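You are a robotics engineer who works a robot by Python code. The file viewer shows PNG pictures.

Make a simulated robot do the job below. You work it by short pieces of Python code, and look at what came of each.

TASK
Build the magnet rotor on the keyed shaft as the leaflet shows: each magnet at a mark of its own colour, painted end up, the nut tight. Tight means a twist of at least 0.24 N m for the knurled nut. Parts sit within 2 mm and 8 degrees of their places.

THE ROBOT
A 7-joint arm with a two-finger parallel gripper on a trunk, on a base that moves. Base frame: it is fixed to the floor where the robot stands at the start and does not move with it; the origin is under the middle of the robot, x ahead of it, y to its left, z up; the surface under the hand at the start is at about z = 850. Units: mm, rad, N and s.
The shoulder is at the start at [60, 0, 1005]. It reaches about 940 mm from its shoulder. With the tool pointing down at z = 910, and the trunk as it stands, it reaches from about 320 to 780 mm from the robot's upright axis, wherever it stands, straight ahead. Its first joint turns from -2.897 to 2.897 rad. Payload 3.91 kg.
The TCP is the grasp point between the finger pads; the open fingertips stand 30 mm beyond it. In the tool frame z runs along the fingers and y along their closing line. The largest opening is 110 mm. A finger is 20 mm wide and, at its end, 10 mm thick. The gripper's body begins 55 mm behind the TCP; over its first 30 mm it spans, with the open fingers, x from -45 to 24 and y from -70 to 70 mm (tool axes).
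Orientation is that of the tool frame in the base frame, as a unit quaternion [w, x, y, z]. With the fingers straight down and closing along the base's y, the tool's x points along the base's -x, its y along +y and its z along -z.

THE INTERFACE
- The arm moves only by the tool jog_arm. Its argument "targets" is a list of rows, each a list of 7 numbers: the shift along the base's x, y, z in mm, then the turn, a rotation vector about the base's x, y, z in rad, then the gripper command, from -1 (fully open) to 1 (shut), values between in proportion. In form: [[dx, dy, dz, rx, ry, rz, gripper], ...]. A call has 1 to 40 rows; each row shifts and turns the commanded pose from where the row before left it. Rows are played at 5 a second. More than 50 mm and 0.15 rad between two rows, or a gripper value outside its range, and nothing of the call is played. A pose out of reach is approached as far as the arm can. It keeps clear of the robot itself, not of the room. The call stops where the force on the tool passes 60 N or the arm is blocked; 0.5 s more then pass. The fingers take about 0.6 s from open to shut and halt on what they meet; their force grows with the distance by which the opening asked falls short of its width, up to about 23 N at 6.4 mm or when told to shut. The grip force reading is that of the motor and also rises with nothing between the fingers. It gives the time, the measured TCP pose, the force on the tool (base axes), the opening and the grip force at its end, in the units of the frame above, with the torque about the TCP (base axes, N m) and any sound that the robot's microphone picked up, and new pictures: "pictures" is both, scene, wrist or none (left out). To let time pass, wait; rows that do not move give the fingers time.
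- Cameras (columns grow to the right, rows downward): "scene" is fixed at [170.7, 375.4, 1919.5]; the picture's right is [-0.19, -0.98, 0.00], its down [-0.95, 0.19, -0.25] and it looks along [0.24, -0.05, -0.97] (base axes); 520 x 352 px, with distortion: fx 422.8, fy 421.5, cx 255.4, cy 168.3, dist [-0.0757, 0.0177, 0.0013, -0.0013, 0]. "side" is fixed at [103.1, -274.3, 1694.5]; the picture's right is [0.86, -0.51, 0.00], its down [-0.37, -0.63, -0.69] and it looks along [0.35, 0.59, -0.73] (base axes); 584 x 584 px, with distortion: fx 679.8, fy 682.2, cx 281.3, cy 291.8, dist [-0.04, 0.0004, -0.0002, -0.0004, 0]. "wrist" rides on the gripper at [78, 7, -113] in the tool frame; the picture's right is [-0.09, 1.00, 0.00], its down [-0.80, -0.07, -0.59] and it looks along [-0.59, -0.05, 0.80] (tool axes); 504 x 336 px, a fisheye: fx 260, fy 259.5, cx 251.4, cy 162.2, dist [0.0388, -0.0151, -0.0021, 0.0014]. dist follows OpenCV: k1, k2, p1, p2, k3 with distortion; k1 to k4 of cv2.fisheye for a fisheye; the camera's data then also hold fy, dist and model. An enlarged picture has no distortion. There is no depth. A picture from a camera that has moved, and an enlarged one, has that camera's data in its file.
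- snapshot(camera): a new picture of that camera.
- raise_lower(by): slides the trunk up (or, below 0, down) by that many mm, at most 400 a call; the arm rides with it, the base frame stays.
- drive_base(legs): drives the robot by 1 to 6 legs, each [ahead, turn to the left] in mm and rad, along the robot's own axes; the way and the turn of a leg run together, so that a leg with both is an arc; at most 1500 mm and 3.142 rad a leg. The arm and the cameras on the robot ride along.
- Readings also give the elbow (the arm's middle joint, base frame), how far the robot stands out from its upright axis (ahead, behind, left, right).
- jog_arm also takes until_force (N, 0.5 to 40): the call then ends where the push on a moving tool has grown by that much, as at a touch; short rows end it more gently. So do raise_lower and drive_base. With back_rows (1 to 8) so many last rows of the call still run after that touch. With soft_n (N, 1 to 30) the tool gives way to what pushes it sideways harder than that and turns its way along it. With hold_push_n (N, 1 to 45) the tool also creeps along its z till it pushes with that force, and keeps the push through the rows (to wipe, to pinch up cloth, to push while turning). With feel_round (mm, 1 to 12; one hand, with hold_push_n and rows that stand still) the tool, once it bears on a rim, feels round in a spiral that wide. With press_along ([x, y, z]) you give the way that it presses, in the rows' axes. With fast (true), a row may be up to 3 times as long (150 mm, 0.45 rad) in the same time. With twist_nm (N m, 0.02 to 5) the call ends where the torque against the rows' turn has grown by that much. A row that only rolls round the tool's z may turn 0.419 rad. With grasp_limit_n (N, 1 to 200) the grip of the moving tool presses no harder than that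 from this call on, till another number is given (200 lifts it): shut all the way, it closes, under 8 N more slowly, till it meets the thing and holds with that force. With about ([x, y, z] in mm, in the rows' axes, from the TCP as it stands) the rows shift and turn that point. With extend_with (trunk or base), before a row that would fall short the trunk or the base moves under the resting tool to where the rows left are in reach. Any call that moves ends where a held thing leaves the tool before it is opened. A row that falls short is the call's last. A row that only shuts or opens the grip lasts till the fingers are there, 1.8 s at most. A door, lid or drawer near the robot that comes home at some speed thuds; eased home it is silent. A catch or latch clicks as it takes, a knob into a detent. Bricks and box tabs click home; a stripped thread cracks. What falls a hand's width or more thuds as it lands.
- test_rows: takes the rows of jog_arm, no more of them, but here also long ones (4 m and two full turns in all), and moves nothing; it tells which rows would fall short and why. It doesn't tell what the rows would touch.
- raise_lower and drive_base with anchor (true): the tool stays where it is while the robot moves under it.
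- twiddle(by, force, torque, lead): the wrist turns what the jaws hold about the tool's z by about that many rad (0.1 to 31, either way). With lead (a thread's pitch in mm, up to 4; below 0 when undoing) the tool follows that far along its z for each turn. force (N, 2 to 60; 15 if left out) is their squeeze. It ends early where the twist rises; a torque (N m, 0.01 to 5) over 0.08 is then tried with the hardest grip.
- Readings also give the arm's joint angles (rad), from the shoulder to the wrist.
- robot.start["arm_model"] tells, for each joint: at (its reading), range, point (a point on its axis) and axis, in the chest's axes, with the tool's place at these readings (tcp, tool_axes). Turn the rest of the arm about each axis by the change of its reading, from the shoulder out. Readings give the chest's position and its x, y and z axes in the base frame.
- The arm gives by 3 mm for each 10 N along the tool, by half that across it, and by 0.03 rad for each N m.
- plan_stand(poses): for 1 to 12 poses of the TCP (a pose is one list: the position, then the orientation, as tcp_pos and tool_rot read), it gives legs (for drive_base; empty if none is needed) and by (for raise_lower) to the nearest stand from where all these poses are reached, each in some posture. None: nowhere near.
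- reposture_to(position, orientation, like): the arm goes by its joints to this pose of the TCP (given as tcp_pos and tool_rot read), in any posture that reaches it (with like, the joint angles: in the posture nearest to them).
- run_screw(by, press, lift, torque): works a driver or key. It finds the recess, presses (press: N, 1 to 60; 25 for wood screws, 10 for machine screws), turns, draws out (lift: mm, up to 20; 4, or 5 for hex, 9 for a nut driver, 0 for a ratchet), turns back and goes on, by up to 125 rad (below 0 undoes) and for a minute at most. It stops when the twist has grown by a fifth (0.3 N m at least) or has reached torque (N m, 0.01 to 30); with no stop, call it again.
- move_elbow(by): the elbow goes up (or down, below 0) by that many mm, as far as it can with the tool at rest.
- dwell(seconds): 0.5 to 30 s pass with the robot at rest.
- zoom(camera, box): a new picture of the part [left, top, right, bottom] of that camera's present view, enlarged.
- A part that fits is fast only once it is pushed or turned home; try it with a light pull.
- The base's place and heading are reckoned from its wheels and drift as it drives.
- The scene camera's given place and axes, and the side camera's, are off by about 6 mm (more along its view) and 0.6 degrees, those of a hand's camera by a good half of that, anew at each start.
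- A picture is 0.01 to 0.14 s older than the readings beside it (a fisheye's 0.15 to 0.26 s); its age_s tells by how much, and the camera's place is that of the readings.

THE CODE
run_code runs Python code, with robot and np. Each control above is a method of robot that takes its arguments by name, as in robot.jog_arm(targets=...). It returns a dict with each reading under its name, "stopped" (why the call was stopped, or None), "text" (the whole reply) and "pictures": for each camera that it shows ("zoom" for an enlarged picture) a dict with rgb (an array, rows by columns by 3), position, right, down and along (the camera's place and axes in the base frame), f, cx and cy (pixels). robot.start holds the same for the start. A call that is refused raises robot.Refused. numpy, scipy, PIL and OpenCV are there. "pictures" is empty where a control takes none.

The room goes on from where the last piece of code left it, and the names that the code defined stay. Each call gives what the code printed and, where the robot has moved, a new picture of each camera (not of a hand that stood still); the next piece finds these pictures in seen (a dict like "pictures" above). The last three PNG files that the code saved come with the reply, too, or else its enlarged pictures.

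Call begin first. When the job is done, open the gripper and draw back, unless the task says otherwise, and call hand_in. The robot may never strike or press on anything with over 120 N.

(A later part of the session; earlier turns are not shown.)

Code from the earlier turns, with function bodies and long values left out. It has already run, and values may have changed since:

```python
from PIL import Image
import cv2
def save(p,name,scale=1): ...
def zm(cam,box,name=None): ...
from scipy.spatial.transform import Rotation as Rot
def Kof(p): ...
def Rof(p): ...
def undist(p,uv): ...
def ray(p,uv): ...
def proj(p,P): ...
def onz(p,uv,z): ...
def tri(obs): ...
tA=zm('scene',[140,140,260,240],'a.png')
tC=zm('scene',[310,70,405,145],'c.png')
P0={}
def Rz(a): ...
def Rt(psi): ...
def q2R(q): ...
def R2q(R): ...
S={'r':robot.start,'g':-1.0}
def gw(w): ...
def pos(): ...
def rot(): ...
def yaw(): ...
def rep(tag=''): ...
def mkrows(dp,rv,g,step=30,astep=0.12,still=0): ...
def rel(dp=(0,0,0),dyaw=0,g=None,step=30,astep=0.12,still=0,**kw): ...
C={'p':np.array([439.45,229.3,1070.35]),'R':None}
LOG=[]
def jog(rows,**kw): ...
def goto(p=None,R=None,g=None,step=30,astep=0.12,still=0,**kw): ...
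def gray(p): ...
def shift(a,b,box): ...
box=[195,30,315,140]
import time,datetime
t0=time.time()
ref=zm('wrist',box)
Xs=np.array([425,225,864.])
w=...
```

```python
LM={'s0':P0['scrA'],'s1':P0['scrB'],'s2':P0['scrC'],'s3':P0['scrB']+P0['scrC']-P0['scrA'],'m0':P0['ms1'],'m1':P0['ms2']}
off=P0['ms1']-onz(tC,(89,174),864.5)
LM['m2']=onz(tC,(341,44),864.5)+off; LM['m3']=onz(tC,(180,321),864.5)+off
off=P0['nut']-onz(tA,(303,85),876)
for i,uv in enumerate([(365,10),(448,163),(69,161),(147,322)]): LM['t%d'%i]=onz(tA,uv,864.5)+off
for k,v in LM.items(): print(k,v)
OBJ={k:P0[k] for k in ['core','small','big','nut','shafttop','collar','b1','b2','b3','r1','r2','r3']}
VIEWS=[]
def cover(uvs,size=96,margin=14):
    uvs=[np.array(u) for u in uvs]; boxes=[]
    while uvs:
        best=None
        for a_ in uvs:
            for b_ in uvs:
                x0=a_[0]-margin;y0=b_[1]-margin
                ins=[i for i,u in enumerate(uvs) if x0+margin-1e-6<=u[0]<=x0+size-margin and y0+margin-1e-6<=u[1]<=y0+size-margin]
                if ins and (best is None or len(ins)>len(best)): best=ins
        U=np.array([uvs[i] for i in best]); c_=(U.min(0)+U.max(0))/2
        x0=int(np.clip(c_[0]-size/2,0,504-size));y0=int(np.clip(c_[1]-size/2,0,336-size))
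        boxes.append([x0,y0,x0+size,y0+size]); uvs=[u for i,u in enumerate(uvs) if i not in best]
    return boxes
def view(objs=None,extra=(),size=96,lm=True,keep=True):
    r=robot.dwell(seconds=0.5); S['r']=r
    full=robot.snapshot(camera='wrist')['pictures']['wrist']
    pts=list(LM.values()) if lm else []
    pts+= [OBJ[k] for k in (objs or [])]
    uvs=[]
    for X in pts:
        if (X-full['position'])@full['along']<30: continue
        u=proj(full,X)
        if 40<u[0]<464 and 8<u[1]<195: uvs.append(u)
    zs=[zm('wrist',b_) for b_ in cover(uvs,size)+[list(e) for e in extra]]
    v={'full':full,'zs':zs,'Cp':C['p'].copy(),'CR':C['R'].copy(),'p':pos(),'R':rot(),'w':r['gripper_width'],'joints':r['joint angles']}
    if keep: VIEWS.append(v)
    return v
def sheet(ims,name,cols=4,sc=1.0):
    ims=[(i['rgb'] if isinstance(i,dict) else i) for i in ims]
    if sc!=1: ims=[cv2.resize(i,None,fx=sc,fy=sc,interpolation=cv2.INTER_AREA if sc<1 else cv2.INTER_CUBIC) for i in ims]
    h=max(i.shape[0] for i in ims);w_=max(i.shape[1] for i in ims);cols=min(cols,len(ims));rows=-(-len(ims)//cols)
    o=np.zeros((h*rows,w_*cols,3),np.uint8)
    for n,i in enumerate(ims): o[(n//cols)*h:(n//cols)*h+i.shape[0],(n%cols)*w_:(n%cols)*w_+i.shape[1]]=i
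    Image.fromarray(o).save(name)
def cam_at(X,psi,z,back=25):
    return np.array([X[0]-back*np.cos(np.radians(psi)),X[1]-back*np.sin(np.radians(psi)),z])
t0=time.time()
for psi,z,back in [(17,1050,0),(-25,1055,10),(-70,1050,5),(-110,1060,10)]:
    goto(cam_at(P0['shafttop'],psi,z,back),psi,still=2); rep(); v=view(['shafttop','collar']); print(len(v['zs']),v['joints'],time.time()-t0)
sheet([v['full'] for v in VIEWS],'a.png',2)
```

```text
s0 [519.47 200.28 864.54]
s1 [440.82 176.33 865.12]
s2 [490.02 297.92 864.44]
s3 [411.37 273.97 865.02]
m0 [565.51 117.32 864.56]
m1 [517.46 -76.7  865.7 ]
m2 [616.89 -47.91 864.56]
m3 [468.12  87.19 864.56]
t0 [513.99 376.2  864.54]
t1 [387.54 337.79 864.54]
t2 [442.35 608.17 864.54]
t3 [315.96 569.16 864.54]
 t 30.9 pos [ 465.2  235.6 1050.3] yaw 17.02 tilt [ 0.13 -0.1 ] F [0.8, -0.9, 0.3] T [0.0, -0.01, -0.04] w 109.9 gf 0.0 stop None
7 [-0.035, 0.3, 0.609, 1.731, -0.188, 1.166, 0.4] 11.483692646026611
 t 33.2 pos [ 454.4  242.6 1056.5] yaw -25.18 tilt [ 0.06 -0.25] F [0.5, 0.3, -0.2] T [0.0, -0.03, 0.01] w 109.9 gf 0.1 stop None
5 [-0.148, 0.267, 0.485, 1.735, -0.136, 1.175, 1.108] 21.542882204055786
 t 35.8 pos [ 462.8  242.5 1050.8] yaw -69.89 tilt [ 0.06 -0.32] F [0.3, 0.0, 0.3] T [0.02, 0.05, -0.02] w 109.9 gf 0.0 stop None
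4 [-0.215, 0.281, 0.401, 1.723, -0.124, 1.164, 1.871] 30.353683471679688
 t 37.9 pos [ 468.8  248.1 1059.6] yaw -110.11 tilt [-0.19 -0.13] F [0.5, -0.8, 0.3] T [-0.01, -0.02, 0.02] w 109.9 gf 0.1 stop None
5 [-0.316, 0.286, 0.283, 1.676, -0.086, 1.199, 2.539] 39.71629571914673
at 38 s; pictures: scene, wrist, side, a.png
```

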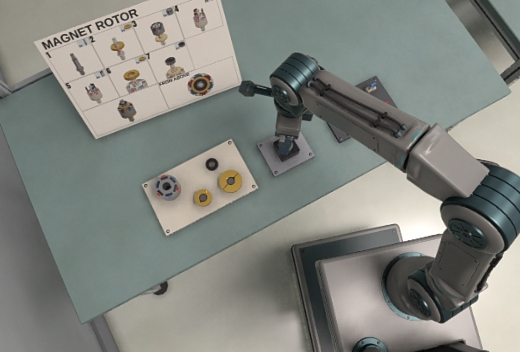

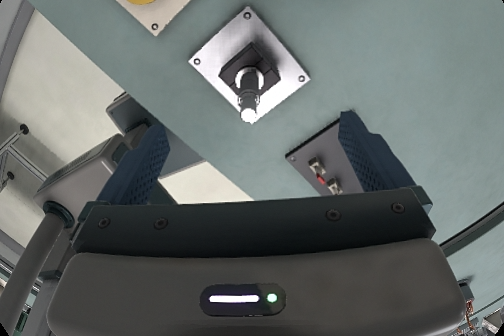

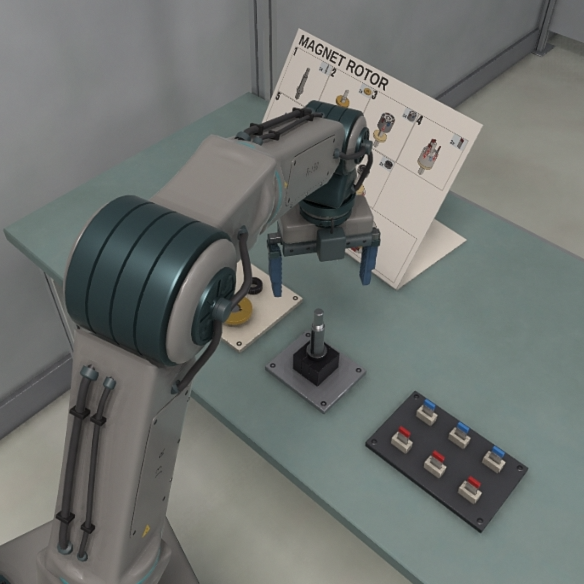

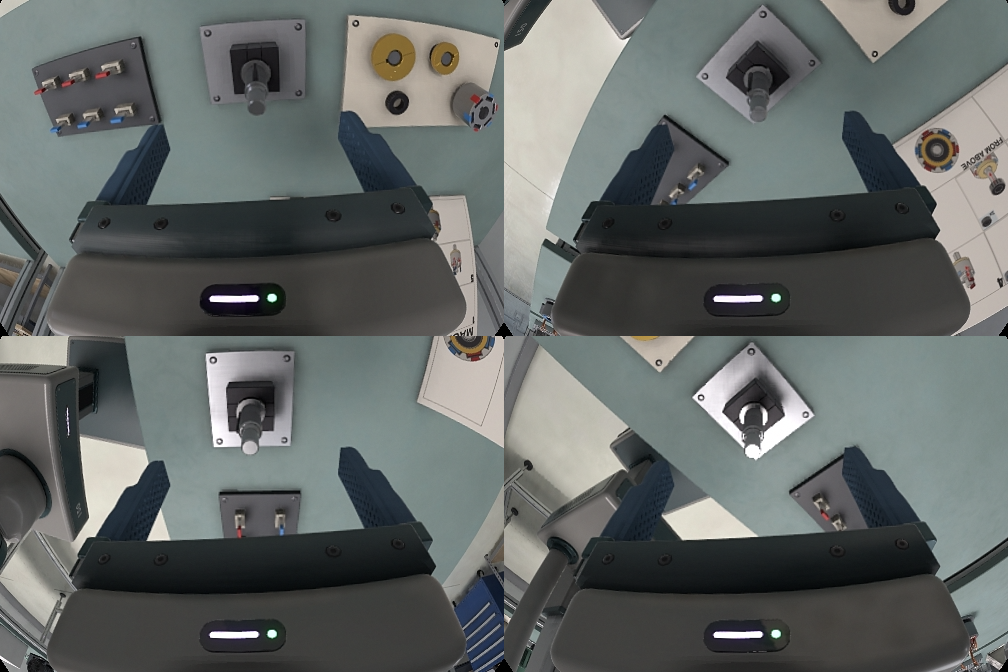

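```python
t0=time.time()
for psi,z,back in [(60,1055,10),(107,1050,10),(150,1055,10),(195,1060,10)]:
    goto(cam_at(P0['shafttop'],psi,z,back),psi,still=2); rep(); v=view(['shafttop','collar']); print(len(v['zs']),v['joints'],time.time()-t0)
Mc=(P0['b2']+P0['r2'])/2
goto([Mc[0],Mc[1],1060],107)
for psi,z,back in [(107,980,-10),(60,985,-10),(17,975,-10),(-73,980,-10)]:
    goto(cam_at(Mc,psi,z,back),psi,still=2); rep(); v=view(['b1','b2','b3','r1','r2','r3']); print(len(v['zs']),v['joints'],time.time()-t0)
sheet([v['full'] for v in VIEWS[4:]],'a.png',3)
```

```text
t 44.0 pos [ 463.3  229.6 1055. ] yaw 59.84 tilt [0.14 0.21] F [-0.3, -0.2, 0.0] T [-0.01, 0.0, 0.02] w 109.9 gf 0.0 stop None
6 [0.093, 0.302, 0.747, 1.745, -0.22, 1.175, -0.328] 12.725687265396118
 t 46.4 pos [ 469.6  229.4 1050.5] yaw 106.83 tilt [0.04 0.25] F [0.4, -0.6, 0.7] T [0.03, 0.03, 0.01] w 109.9 gf 0.0 stop None
5 [0.215, 0.375, 0.923, 1.73, -0.314, 1.194, -1.072] 22.01255750656128
 t 48.8 pos [ 474.9  234.9 1055.6] yaw 149.87 tilt [-0.3  0.2] F [-0.1, -0.8, 0.4] T [-0.03, -0.02, -0.02] w 109.9 gf 0.1 stop None
4 [0.291, 0.456, 1.077, 1.693, -0.415, 1.25, -1.737] 30.17482876777649
 t 51.2 pos [ 476.8  242.3 1059.8] yaw -165.30 tilt [-0.08 -0.24] F [-0.2, 0.2, -0.3] T [0.02, 0.02, 0.01] w 109.9 gf 0.0 stop None
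8 [0.354, 0.571, 1.265, 1.665, -0.559, 1.332, -2.388] 43.2487998008728
 t 56.0 pos [539.2  33.  980.6] yaw 106.99 tilt [-0.25  0.04] F [-0.8, -0.3, -1.1] T [-0.03, -0.01, -0.03] w 109.9 gf 0.1 stop None
4 [0.585, 0.485, 0.853, 1.799, -0.414, 1.052, -1.443] 52.085288763046265
 t 58.5 pos [546.   30.1 985.8] yaw 60.00 tilt [ 0.11 -0.2 ] F [0.6, 0.4, -0.4] T [0.0, -0.03, -0.02] w 109.9 gf 0.1 stop None
7 [0.459, 0.44, 0.677, 1.772, -0.316, 1.038, -0.716] 62.430458307266235
 t 61.0 pos [552.3  25.4 975.6] yaw 16.68 tilt [0.11 0.02] F [0.7, 0.0, -0.2] T [-0.02, -0.02, 0.02] w 109.9 gf 0.1 stop None
8 [0.328, 0.429, 0.489, 1.766, -0.236, 1.004, -0.042] 74.31542348861694
 t 64.7 pos [544.4  12.7 980.8] yaw -73.33 tilt [-0.14 -0.18] F [0.1, 0.3, 0.2] T [-0.04, 0.0, -0.02] w 109.9 gf 0.1 stop None
4 [0.113, 0.372, 0.176, 1.782, -0.077, 0.997, 1.37] 82.00560998916626
at 65 s; pictures: scene, wrist, side, a.png
```

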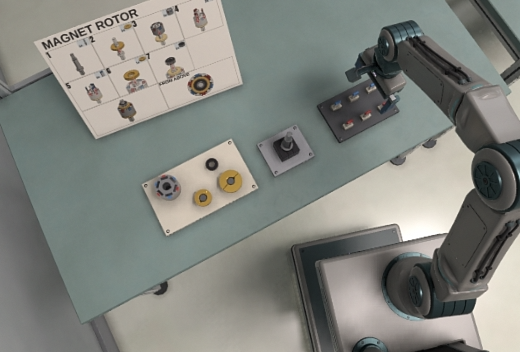

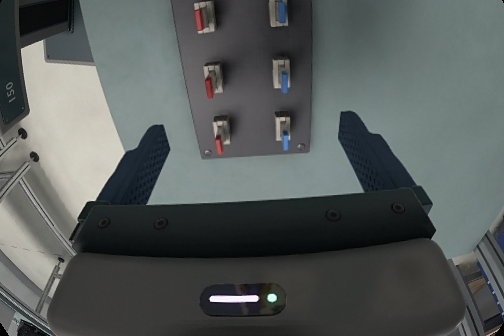

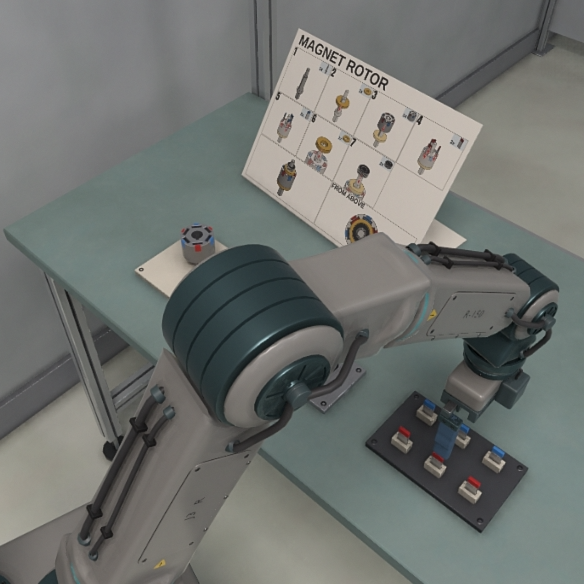

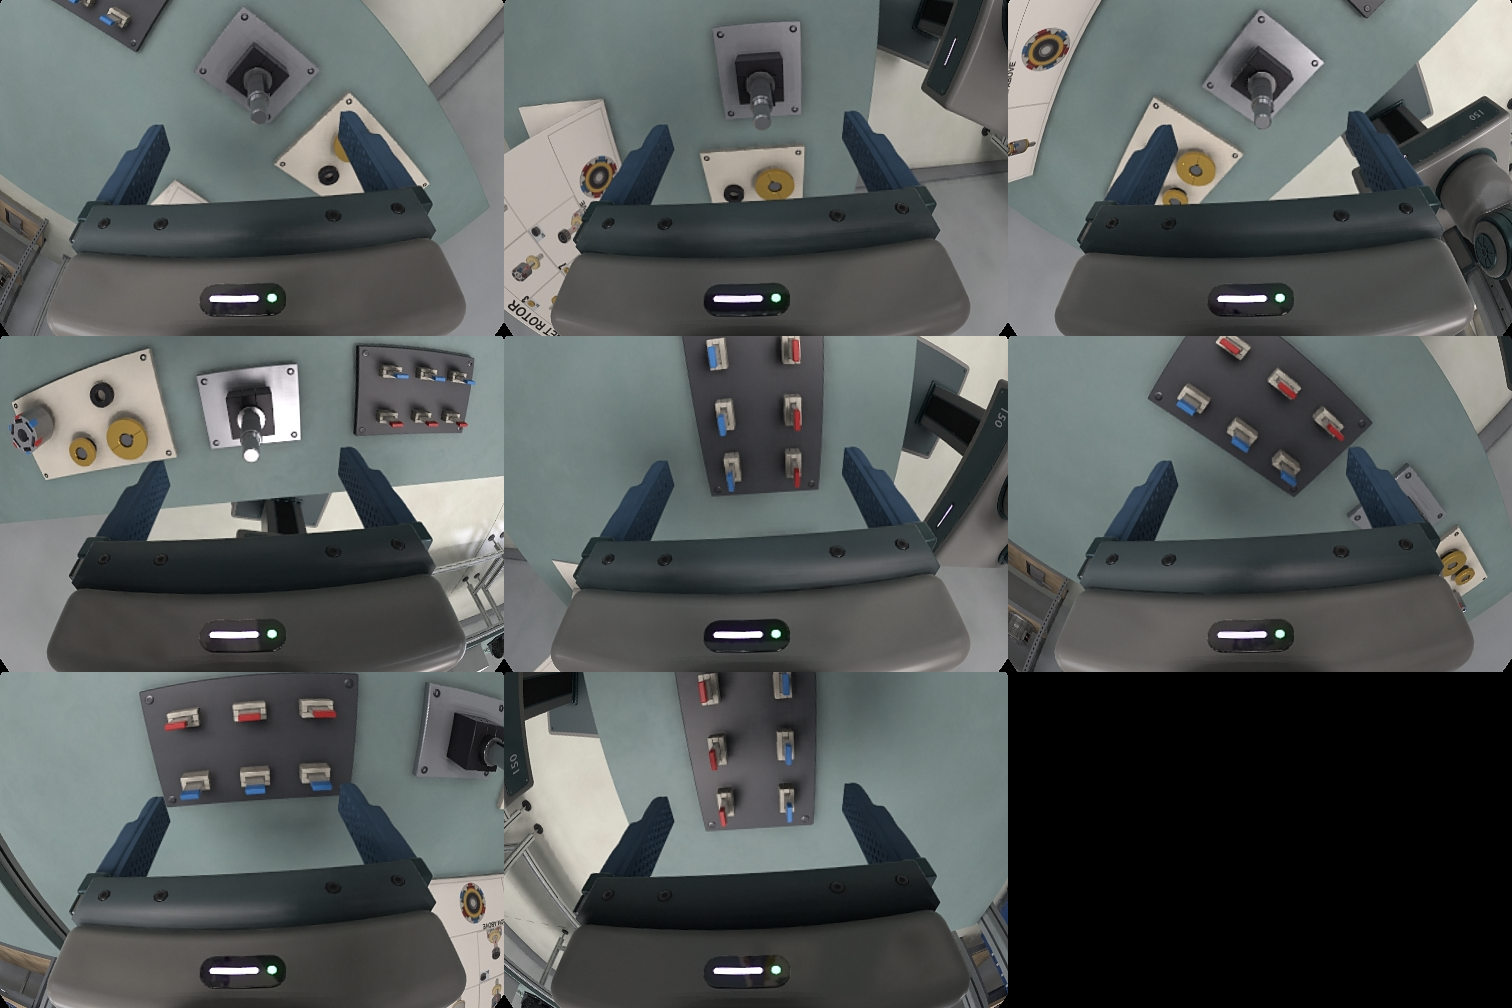

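```python
t0=time.time()
goto([540,20,1070]); Tc=np.array([415,460,900.])
goto([Tc[0],Tc[1],1070],17)
for X,psi,z,back in [(Tc,17,1005,-10),(Tc,-30,1010,0),(Tc,60,1010,-10),(Tc,107,1010,-20),(P0['big'],107,975,-5),(P0['big'],17,970,-5),(P0['core'],17,985,0)]:
    if X is P0['core']: goto([C['p'][0],C['p'][1],990])
    goto(cam_at(X,psi,z,back),psi,still=2); rep(); v=view(['core','big','small','nut']); print(len(v['zs']),v['joints'],time.time()-t0)
sheet([v['full'] for v in VIEWS[12:]],'a.png',3)
print(np.mean(LOG,0),np.std(LOG,0))
```

```text
t 71.4 pos [ 424.8  466.2 1004.5] yaw 16.80 tilt [0.23 0.03] F [-0.7, -0.1, -1.9] T [-0.01, 0.0, 0.0] w 109.9 gf 0.1 stop None
6 [-0.543, 0.681, 0.613, 1.309, -0.393, 1.269, 0.869] 14.104165077209473
 t 73.8 pos [ 416.6  463.1 1011.1] yaw -30.02 tilt [ 0.05 -0.25] F [0.7, -0.3, 0.0] T [0.04, 0.01, -0.01] w 109.9 gf 0.0 stop None
5 [-0.653, 0.618, 0.422, 1.337, -0.258, 1.243, 1.613] 23.784810543060303
 t 77.6 pos [ 419.8  470.1 1010.2] yaw 60.16 tilt [0.3  0.17] F [1.3, 0.1, 0.3] T [-0.02, 0.02, -0.03] w 109.9 gf 0.1 stop None
4 [-0.473, 0.724, 0.775, 1.295, -0.504, 1.312, 0.197] 33.653538942337036
 t 80.1 pos [ 409.9  480.9 1011.5] yaw 106.83 tilt [0.16 0.02] F [0.5, 0.1, 1.0] T [-0.01, -0.02, -0.01] w 109.9 gf 0.0 stop None
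4 [-0.424, 0.794, 0.948, 1.285, -0.634, 1.365, -0.522] 42.450852394104004
 t 82.0 pos [405.2 399.7 976.2] yaw 106.83 tilt [0.11 0.34] F [-0.2, 1.0, 0.2] T [-0.01, 0.01, 0.0] w 109.9 gf 0.0 stop None
3 [-0.197, 0.668, 0.977, 1.632, -0.593, 1.162, -0.548] 49.89319610595703
 t 85.7 pos [412.5 395.9 971.4] yaw 17.02 tilt [ 0.02 -0.11] F [-0.3, 0.0, -0.4] T [-0.01, -0.01, 0.0] w 109.9 gf 0.1 stop None
8 [-0.4, 0.559, 0.625, 1.628, -0.361, 1.075, 0.829] 65.81647062301636
 t 89.0 pos [418.4 549.5 983.7] yaw 17.14 tilt [-0.1  -0.13] F [-1.0, 0.4, -0.4] T [0.01, -0.01, -0.04] w 109.9 gf 0.1 stop None
4 [-0.747, 0.885, 0.552, 0.97, -0.426, 1.386, 0.904] 76.00144362449646
[ 0.17  1.16  0.46 -0.07 -0.08 -0.06] [0.91 1.17 0.77 0.13 0.13 0.11]
at 89 s; pictures: scene, wrist, side, a.png
```

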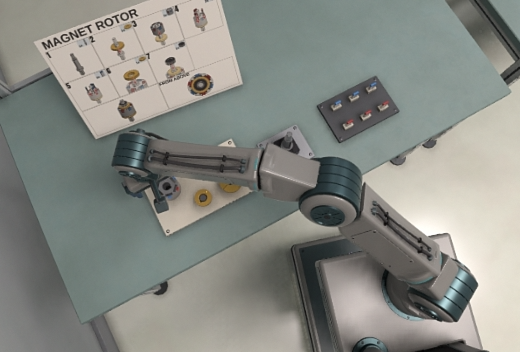

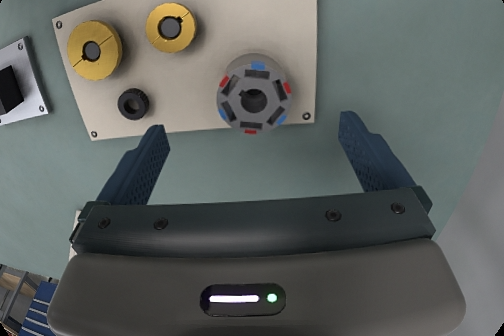

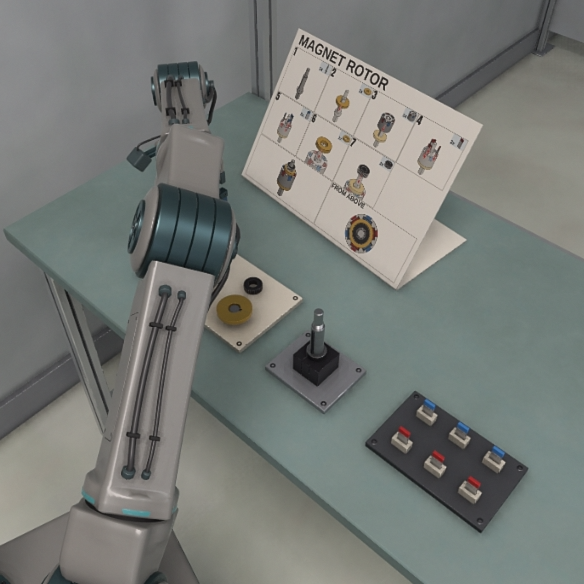

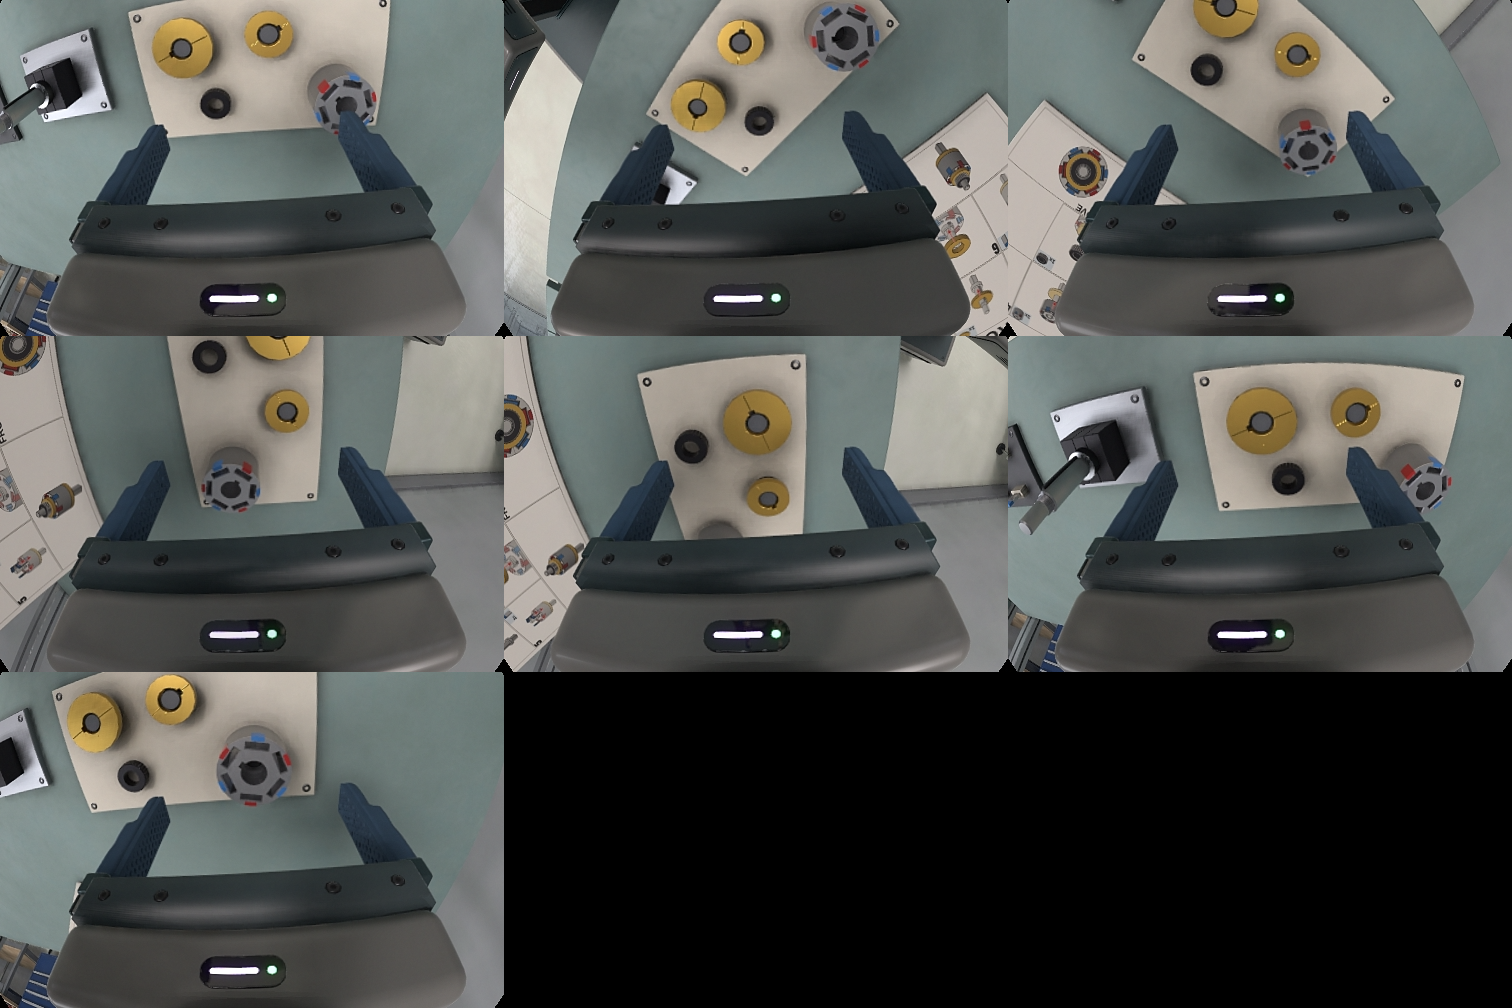

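```python
import pickle
def campose(v):
    if 'cam' in v: return v['cam']
    U,_,Vt=np.linalg.svd(Rof(v['full'])); return np.array(v['full']['position'],float),U@Vt
def pj(z,cam,X):
    Pc=(np.asarray(X,float)-cam[0])@cam[1]
    return Pc[...,:2]/Pc[...,2:]*z['f']+np.array([z['cx'],z['cy']])
def bestz(v,X,cam=None):
    cam=cam or campose(v); best=None;bm=-1e9
    if ((X-cam[0])@cam[1])[2]<20: return None,-1e9
    for z in v['zs']:
        u=pj(z,cam,X); h,w_=z['rgb'].shape[:2]; m=min(u[0],u[1],w_-u[0],h-u[1])/z['f']*np.linalg.norm(X-cam[0])
        if m>bm: bm=m;best=z
    return best,bm
def rect(v,X,half=12,res=0.1,cam=None,z=None,ex=(1,0,0),ey=(0,-1,0),multi=False):
    # patch: columns along ex, rows along ey
    cam=cam or campose(v); X=np.array(X,float)
    n=int(round(half/res)); g=np.arange(-n,n+1)*res
    G=X+g[None,:,None]*np.array(ex,float)+g[:,None,None]*np.array(ey,float)
    if multi:
        out=np.zeros(G.shape[:2]+(3,),np.uint8); bm=np.zeros(G.shape[:2])
        for z in v['zs']:
            u=pj(z,cam,G).astype(np.float32); h,w_=z['rgb'].shape[:2]
            m=np.minimum(np.minimum(u[...,0],u[...,1]),np.minimum(w_-1-u[...,0],h-1-u[...,1]))
            im=cv2.remap(z['rgb'],u[...,0],u[...,1],cv2.INTER_CUBIC); k=m>bm; out[k]=im[k]; bm[k]=m[k]
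        return out
    if z is None: z,m=bestz(v,X,cam)
    u=pj(z,cam,G).astype(np.float32)
    return cv2.remap(z['rgb'],u[...,0],u[...,1],cv2.INTER_CUBIC)
ims=[]
for i,v in enumerate(VIEWS):
    for k,X in LM.items():
        z,m=bestz(v,X)
        if m>6:
            im=rect(v,X,12,0.2).copy(); cv2.putText(im,'%d %s'%(i,k),(2,12),0,0.4,(255,0,0),1); ims.append(im)
print(len(ims)); sheet(ims,'a.png',12)
```

```text
113
at 89 s; pictures: a.png
```

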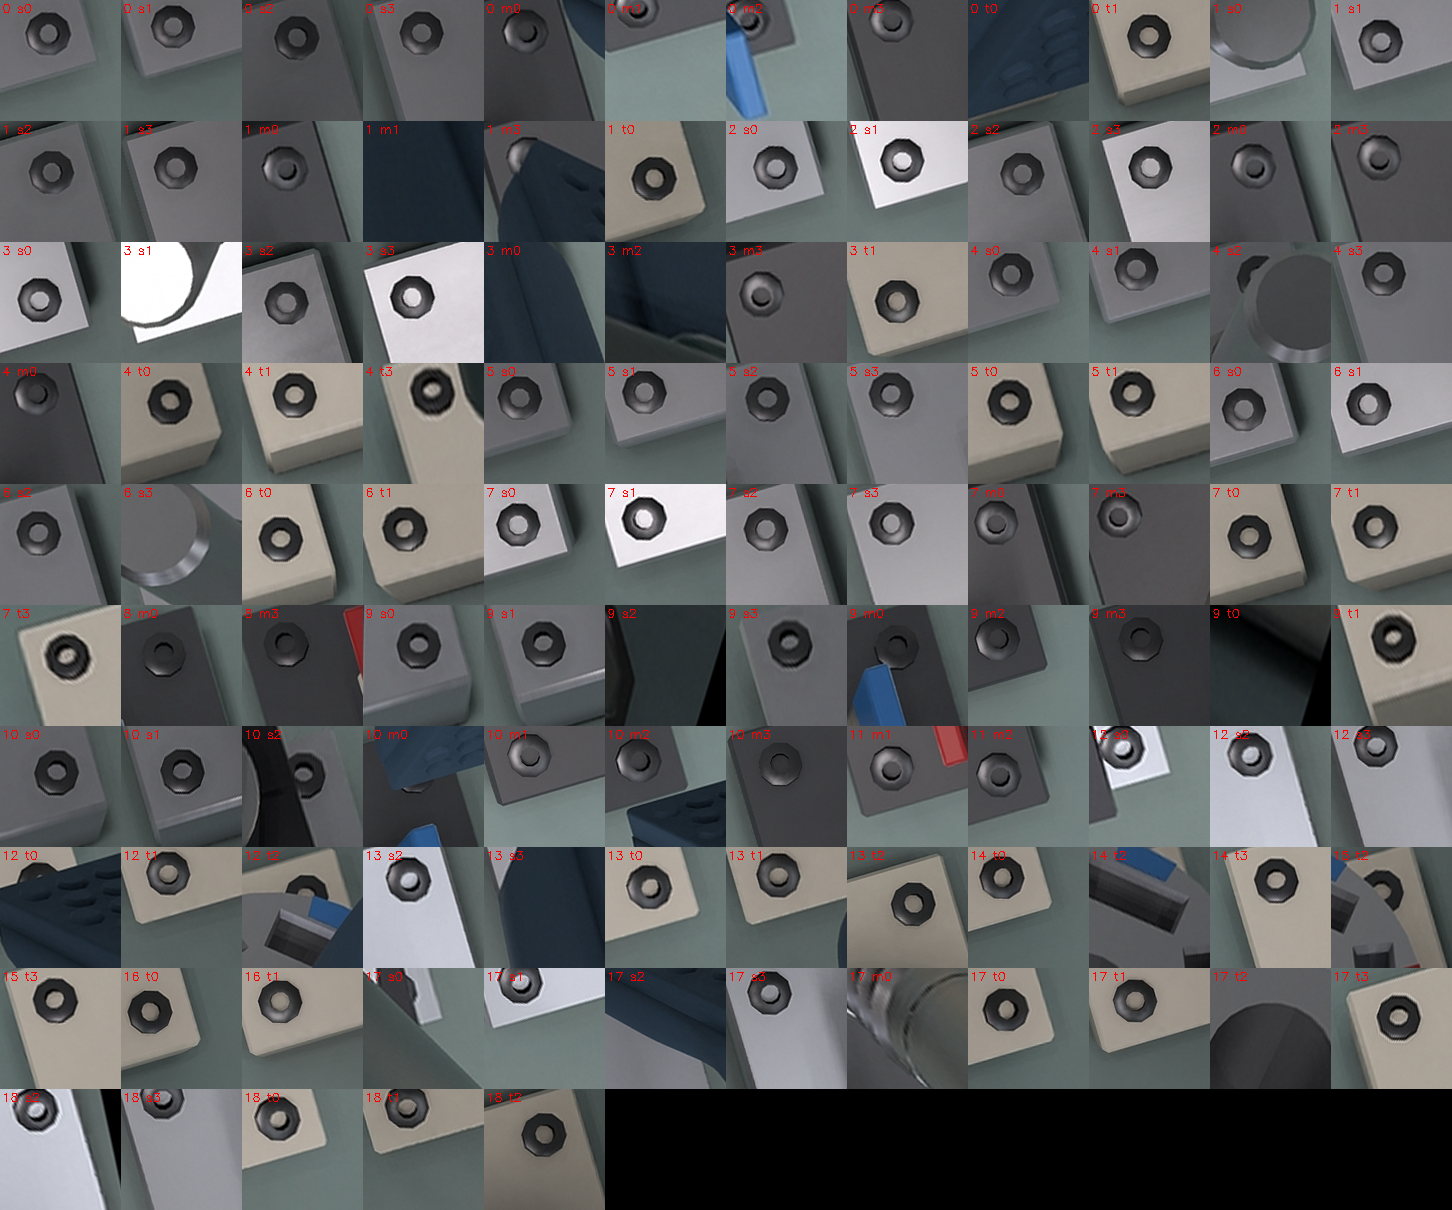

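```python
from scipy.optimize import least_squares
from scipy import ndimage as ndi
def grads(im,s=1.2):
    f=np.log(im.astype(np.float32)+12)
    gx=np.stack([ndi.gaussian_filter(f[...,c],s,order=(0,1)) for c in range(3)],-1)
    gy=np.stack([ndi.gaussian_filter(f[...,c],s,order=(1,0)) for c in range(3)],-1)
    return gx,gy
def circ_edges(G,c,r,win,angs,sign=0):
    gx,gy=G; rr=np.arange(-win,win+.01,0.25)+r
    xs=c[0]+np.cos(angs)[:,None]*rr; ys=c[1]+np.sin(angs)[:,None]*rr
    g=np.stack([ndi.map_coordinates(gx[...,k],[ys,xs],order=1)*np.cos(angs)[:,None]+ndi.map_coordinates(gy[...,k],[ys,xs],order=1)*np.sin(angs)[:,None] for k in range(3)],-1)
    m=np.linalg.norm(g,axis=-1) if sign==0 else sign*g.sum(-1)
    j=m.argmax(1); i=np.arange(len(angs))
    return np.c_[xs[i,j],ys[i,j]],m[i,j],(j>0)&(j<len(rr)-1)
def fitcirc(P,c,r,fixr=False,fs=1.0):
    f=lambda x:np.linalg.norm(P-x[:2],axis=1)-(r if fixr else x[2])
    s=least_squares(f,np.r_[c,r],loss='soft_l1',f_scale=fs); s=least_squares(f,s.x,loss='cauchy',f_scale=fs)
    return s.x[:2],(r if fixr else s.x[2]),s.fun
def hough(G,r,search,n=48):
    gx,gy=G; gx=gx.mean(-1);gy=gy.mean(-1); H=np.zeros_like(gx)
    for a_ in np.arange(n)*2*np.pi/n:
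        g=np.minimum(np.abs(gx*np.cos(a_)+gy*np.sin(a_)),0.05)**0.5-0.5*np.minimum(np.abs(-gx*np.sin(a_)+gy*np.cos(a_)),0.05)**0.5
        H+=ndi.shift(g,(-r*np.sin(a_),-r*np.cos(a_)),order=0)
    c0=(gx.shape[0]-1)/2; yy,xx=np.mgrid[:gx.shape[0],:gx.shape[1]]
    H[np.hypot(xx-c0,yy-c0)>search]=-9
    j=np.unravel_index(H.argmax(),H.shape); return np.array([j[1],j[0]],float),H.max()/n
def detect_screw(v,X,search=3,cam=None,show=False):
    cam=cam or campose(v); z,m=bestz(v,X,cam)
    if m<5: return None
    res=0.15; half=search+7; im=rect(v,X,half,res,cam,z); G=grads(im,1.2)
    c,sc_=hough(G,4.3/res,search/res); r=4.35/res; angs=np.arange(60)*np.pi/30
    for it in range(2):
        P,mm,ok=circ_edges(G,c,r,3.5,angs)
        if ok.sum()<30: return None
        c,r,e=fitcirc(P[ok],c,r,fs=0.8)
    inl=(np.abs(e)<1.3).sum()/60
    c0=(im.shape[0]-1)/2; Xw=np.array(X)+np.array([c[0]-c0,-(c[1]-c0),0])*res
    d=(Xw-cam[0])@cam[1]
    good=inl>0.72 and abs(r*res-4.37)<0.25
    o={'n':d[:2]/d[2],'inl':inl,'r':r*res,'good':good,'X':Xw}
    if show:
        im=im.copy(); cv2.circle(im,(int(c[0]*16),int(c[1]*16)),int(r*16),(0,255,0) if good else (255,0,0),1,cv2.LINE_AA,4); o['im']=im
    return o
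def detect_all(v,search=3,show=None,dX=np.zeros(3)):
    v['obs']={}
    for k,X in LM.items():
        o=detect_screw(v,X+dX,search,show=show is not None)
        if o is None: continue
        if show is not None: cv2.putText(o['im'],'%s %.2f %.2f'%(k,o['inl'],o['r']),(2,12),0,0.4,(255,255,0),1); show.append(cv2.resize(o['im'],(120,120)))
        if o['good']: v['obs'][k]=o['n']
ims=[]
for v in VIEWS: detect_all(v,6,ims,np.array([-1.5,5,0]))
sheet(ims,'a.png',12); print([len(v['obs']) for v in VIEWS])
```

```text
[6, 4, 4, 4, 5, 6, 5, 9, 2, 5, 5, 2, 5, 4, 2, 2, 2, 5, 5]
at 89 s; pictures: a.png
```

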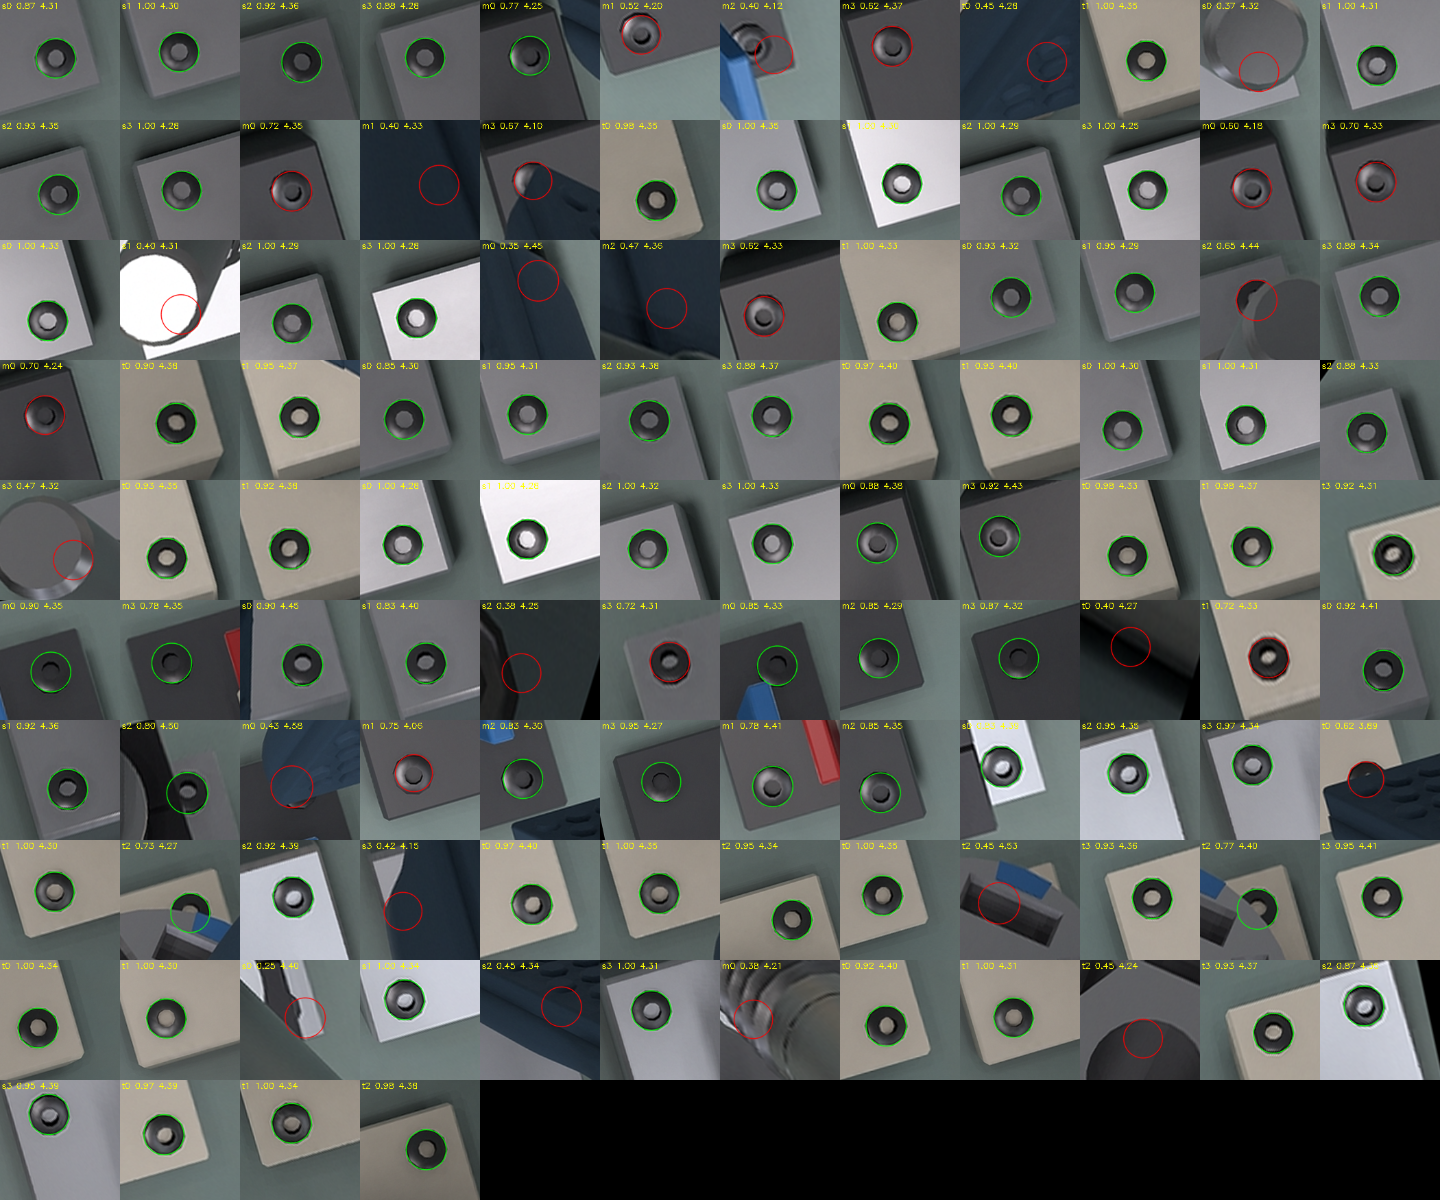

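```python
VIEWS[12]['obs'].pop('t2',None);VIEWS[15]['obs'].pop('t2',None);VIEWS[10]['obs'].pop('s2',None)
def rv2R(v): return Rot.from_rotvec(v).as_matrix()
def R2rv(R): return Rot.from_matrix(R).as_rotvec()
def given(v):
    U,_,Vt=np.linalg.svd(Rof(v['full'])); return np.array(v['full']['position'],float),U@Vt
hp=np.array([v['R'].T@(given(v)[0]-v['p']) for v in VIEWS]); hR=Rot.from_matrix([v['R'].T@given(v)[1] for v in VIEWS])
HN=(hp.mean(0),hR.mean().as_matrix()); print(HN[0],hp.std(0),np.degrees((hR*hR.mean().inv()).as_rotvec().std(0))); print(np.round(HN[1].T,4).tolist())
def tool_given(v):
    p,R=given(v); Rt_=R@HN[1].T; return p-Rt_@HN[0],Rt_
for v in VIEWS:
    p,R=tool_given(v); print(v['p']-v['Cp'],p-v['Cp'],np.degrees(R2rv(v['R']@v['CR'].T)),np.degrees(R2rv(R@v['CR'].T)))
keys=list(LM)
def BA(views):
    n=len(views)
    def unpack(x):
        H=(HN[0]+x[:3],HN[1]@rv2R(x[3:6]/100)); off=x[6:12]
        L={k:np.r_[x[15+2*i:17+2*i],x[12+'smt'.index(k[0])]] for i,k in enumerate(keys)}
        b=15+2*len(keys); T=[(v['p']+x[b+6*i:b+6*i+3],rv2R(x[b+6*i+3:b+6*i+6]/100)@v['R']) for i,v in enumerate(views)]
        return H,off,L,T
    TG=[tool_given(v) for v in views]
    def f(x,split=False):
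        H,off,L,T=unpack(x); r1=[];r2=[]
        for v,(p,R),(pg,Rg) in zip(views,T,TG):
            cp=p+R@H[0];cR=R@H[1]
            for k,nn in v['obs'].items():
                d=(L[k]-cp)@cR; w_=1/(1+nn@nn); r1.append((d[:2]/d[2]-nn)*w_/0.0004)
            r2+=[(p-v['p'])/0.7,np.degrees(R2rv(R@v['R'].T))/0.15,(p-pg)/0.8,np.degrees(R2rv(R@Rg.T))/0.12,np.degrees(R2rv(R@v['CR'].T)-off[3:]/100)/0.1,(p-v['Cp']-off[:3])/1.5]
        r2+=[x[:3]/4,np.degrees(x[3:6]/100)/0.5]
        if split: return np.array(r1),np.array(r2)
        return np.r_[np.ravel(r1),np.ravel(r2)]
    x0=np.r_[np.zeros(12),[864.5]*3,np.ravel([LM[k][:2] for k in keys]),np.zeros(6*n)]
    s=least_squares(f,x0); s=least_squares(f,s.x,loss='soft_l1',f_scale=2)
    cov=np.linalg.inv(s.jac.T@s.jac); r1,r2=f(s.x,True)
    print('img rms',r1.std(),'max',np.abs(r1).max(),'prior rms',r2[:-2].reshape(n,6,3).std((0,2)))
    print('dH',s.x[:3],np.degrees(s.x[3:6]/100),'sd',np.sqrt(np.diag(cov))[:15])
    return unpack(s.x)
H,off,L,T=BA(VIEWS); print(H[0],off)
for k in L: print(k,L[k])
for v,(p,R) in zip(VIEWS,T): print(p-v['Cp'],np.degrees(R2rv(R@v['CR'].T)))
```

```text
[  78.03    7.37 -113.04] [0.75 0.78 0.93] [0.06 0.07 0.07]
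[[-0.0883, 0.9961, 0.0004], [-0.801, -0.0708, -0.5945], [-0.5921, -0.0528, 0.8041]]
[-0.16 -1.76  0.4 ] [-0.72  0.44 -0.28] [-0.1  -0.13  0.02] [ 0.01 -0.19  0.  ]
[-1.59  1.12  1.3 ] [-1.07  0.22  0.98] [-0.22  0.05  0.04] [-0.21  0.11  0.05]
[-0.35  0.35  0.7 ] [ 0.44  1.47 -0.64] [-0.32 -0.06  0.2 ] [-0.31  0.03  0.21]
[ 0.32  1.25 -0.4 ] [0.17 1.09 0.61] [-0.29  0.22  0.05] [-0.31  0.28  0.09]
[ 3.34  0.9  -0.1 ] [2.56 1.33 0.14] [ 0.21 -0.14 -0.16] [ 0.23 -0.15 -0.03]
[1.72 1.71 0.4 ] [1.87 2.16 2.15] [ 0.32  0.05 -0.17] [ 0.36  0.05 -0.3 ]
[1.18 2.54 0.6 ] [1.85 1.61 1.31] [ 0.2   0.3  -0.27] [ 0.09  0.25 -0.19]
[ 2.08  2.46 -0.3 ] [ 1.03  4.24 -0.34] [-0.26  0.2  -0.41] [-0.14  0.2  -0.4 ]
[1.02 2.88 0.3 ] [1.52 1.89 1.43] [ 0.04  0.25 -0.01] [ 0.06  0.31 -0.06]
[-0.2   1.08  0.7 ] [0.42 1.93 0.93] [-0.04 -0.16  0.16] [-0.04 -0.14  0.05]
[1.33 2.02 0.6 ] [0.79 2.31 0.52] [-0.23 -0.03 -0.09] [-0.1  -0.07 -0.21]
[0.27 1.6  0.8 ] [0.13 2.41 1.29] [-0.18  0.14 -0.33] [-0.08  0.29 -0.26]
[ 0.14  3.18 -0.2 ] [-0.14  2.9   0.07] [ 0.03 -0.23 -0.2 ] [-0.05 -0.17 -0.1 ]
[1.6 3.  1.4] [ 0.97  2.63 -0.54] [-0.25 -0.05 -0.02] [-0.24 -0.09 -0.  ]
[-0.2   1.44  0.1 ] [0.76 2.78 0.01] [ 0.11 -0.2   0.  ] [ 0.2  -0.27  0.06]
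[0.65 1.87 1.4 ] [0.41 3.14 0.26] [ 0.18 -0.14 -0.17] [ 0.17 -0.12 -0.21]
[-0.42  3.45  1.2 ] [0.17 3.06 1.29] [ 0.18 -0.14 -0.17] [ 0.05 -0.1  -0.2 ]
[0.74 3.07 1.1 ] [ 0.05  2.68 -0.07] [-0.13  0.1   0.14] [-0.09  0.01  0.16]
[ 0.52  2.63 -1.3 ] [ 0.7   2.4  -0.42] [-0.13  0.1   0.14] [-0.12  0.03  0.1 ]
img rms 0.2528176510546536 max 0.7369031274511201 prior rms [0.78 0.52 0.63 0.62 1.16 0.44]
dH [ 1.   -0.54  0.27] [ 0.29  0.07 -0.4 ] sd [0.32 0.27 4.   0.1  0.09 0.08 0.38 0.38 0.37 0.06 0.06 0.06 4.01 4.01 4.01]
[  79.02    6.82 -112.77] [ 0.62  2.    0.47 -0.09  0.02 -0.1 ]
s0 [516.48 203.36 860.21]
s1 [437.89 179.77 860.21]
s2 [487.14 301.11 860.21]
s3 [408.59 277.55 860.21]
m0 [562.5  120.13 860.33]
m1 [514.41 -74.28 860.33]
m2 [612.21 -44.91 860.33]
m3 [464.66  90.71 860.33]
t0 [510.71 379.17 860.21]
t1 [384.27 341.23 860.21]
t2 [441.33 611.13 860.21]
t3 [314.69 573.08 860.21]
[-0.65 -0.19  0.15] [-0.05 -0.07  0.02]
[-0.49  0.84  0.9 ] [-0.14  0.01 -0.04]
[-0.04  0.98  0.69] [-0.21  0.01  0.13]
[0.43 1.35 0.23] [-0.17  0.14  0.04]
[2.44 1.13 0.02] [ 0.12 -0.07 -0.08]
[1.72 2.01 1.15] [ 0.21  0.04 -0.23]
[1.3  2.2  0.62] [ 0.04  0.19 -0.16]
[ 0.97  2.58 -0.15] [-0.22  0.13 -0.36]
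[0.96 2.41 0.68] [ 0.01  0.18 -0.04]
[0.14 1.54 0.51] [-0.07 -0.09  0.12]
[1.02 1.8  0.17] [-0.11 -0.02 -0.24]
[0.63 2.4  0.85] [-0.07  0.11 -0.16]
[0.01 3.02 0.12] [-0.04 -0.11 -0.09]
[0.67 2.39 0.59] [-0.2  -0.01 -0.03]
[0.54 2.45 0.54] [ 0.08 -0.16  0.05]
[0.87 2.41 0.73] [ 0.07 -0.09 -0.14]
[0.33 2.95 1.07] [ 0.02 -0.07 -0.13]
[0.37 2.78 0.36] [-0.09  0.06  0.06]
[ 0.66  2.51 -0.39] [-0.1   0.05  0.07]
at 89 s; pictures: none, as the robot has not moved
```

```python
LM=L; HE=H
for v,(p,R) in zip(VIEWS,T): v['tool']=(p,R); v['cam']=(p+R@HE[0],R@HE[1])
C['p']=C['p']+np.array([0.6,2.4,0.5]); C['R']=rv2R(off[3:]/100)@C['R']
for v in VIEWS: v['Cp']=v['Cp']+np.array([0.6,2.4,0.5]); v['CR']=rv2R(off[3:]/100)@v['CR']
LOG.clear()
D=np.mean([LM[k] for k in['s0','s1','s2']],0)-np.mean([P0[k] for k in['scrA','scrB','scrC']],0); print(D)
SH=np.mean([LM[k] for k in['s0','s1','s2','s3']],0); print(SH,P0['shafttop']+D, np.degrees(np.arctan2(*(LM['s0']-LM['s1']+LM['s2']-LM['s3'])[1::-1])))
for k in OBJ: OBJ[k]=P0[k]+D
def side_rect(v,X,half,res):
    cam=campose(v); d=np.array(X)-cam[0]; d[2]=0; d/=np.linalg.norm(d)
    return rect(v,X,half,res,ex=(d[1],-d[0],0),ey=(0,0,-1),multi=True)
ims=[rect(VIEWS[i],[SH[0],SH[1],988],15,0.1,multi=True) for i in range(8)]
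sheet(ims,'a.png',4)
sheet([bestz(VIEWS[i],OBJ['shafttop']-[0,0,30])[0] for i in (0,1,4,5,10,17)],'b.png',3)
sheet([bestz(VIEWS[i],OBJ[k])[0] for i,k in ((18,'core'),(14,'core'),(17,'big'),(17,'small'),(17,'nut'),(16,'small'))],'c.png',3)
```

```text
[-2.93  3.24 -4.49]
[462.52 240.45 860.21] [462.12 240.59 988.24] 16.70006555795469
at 89 s; pictures: a.png, b.png, c.png
```

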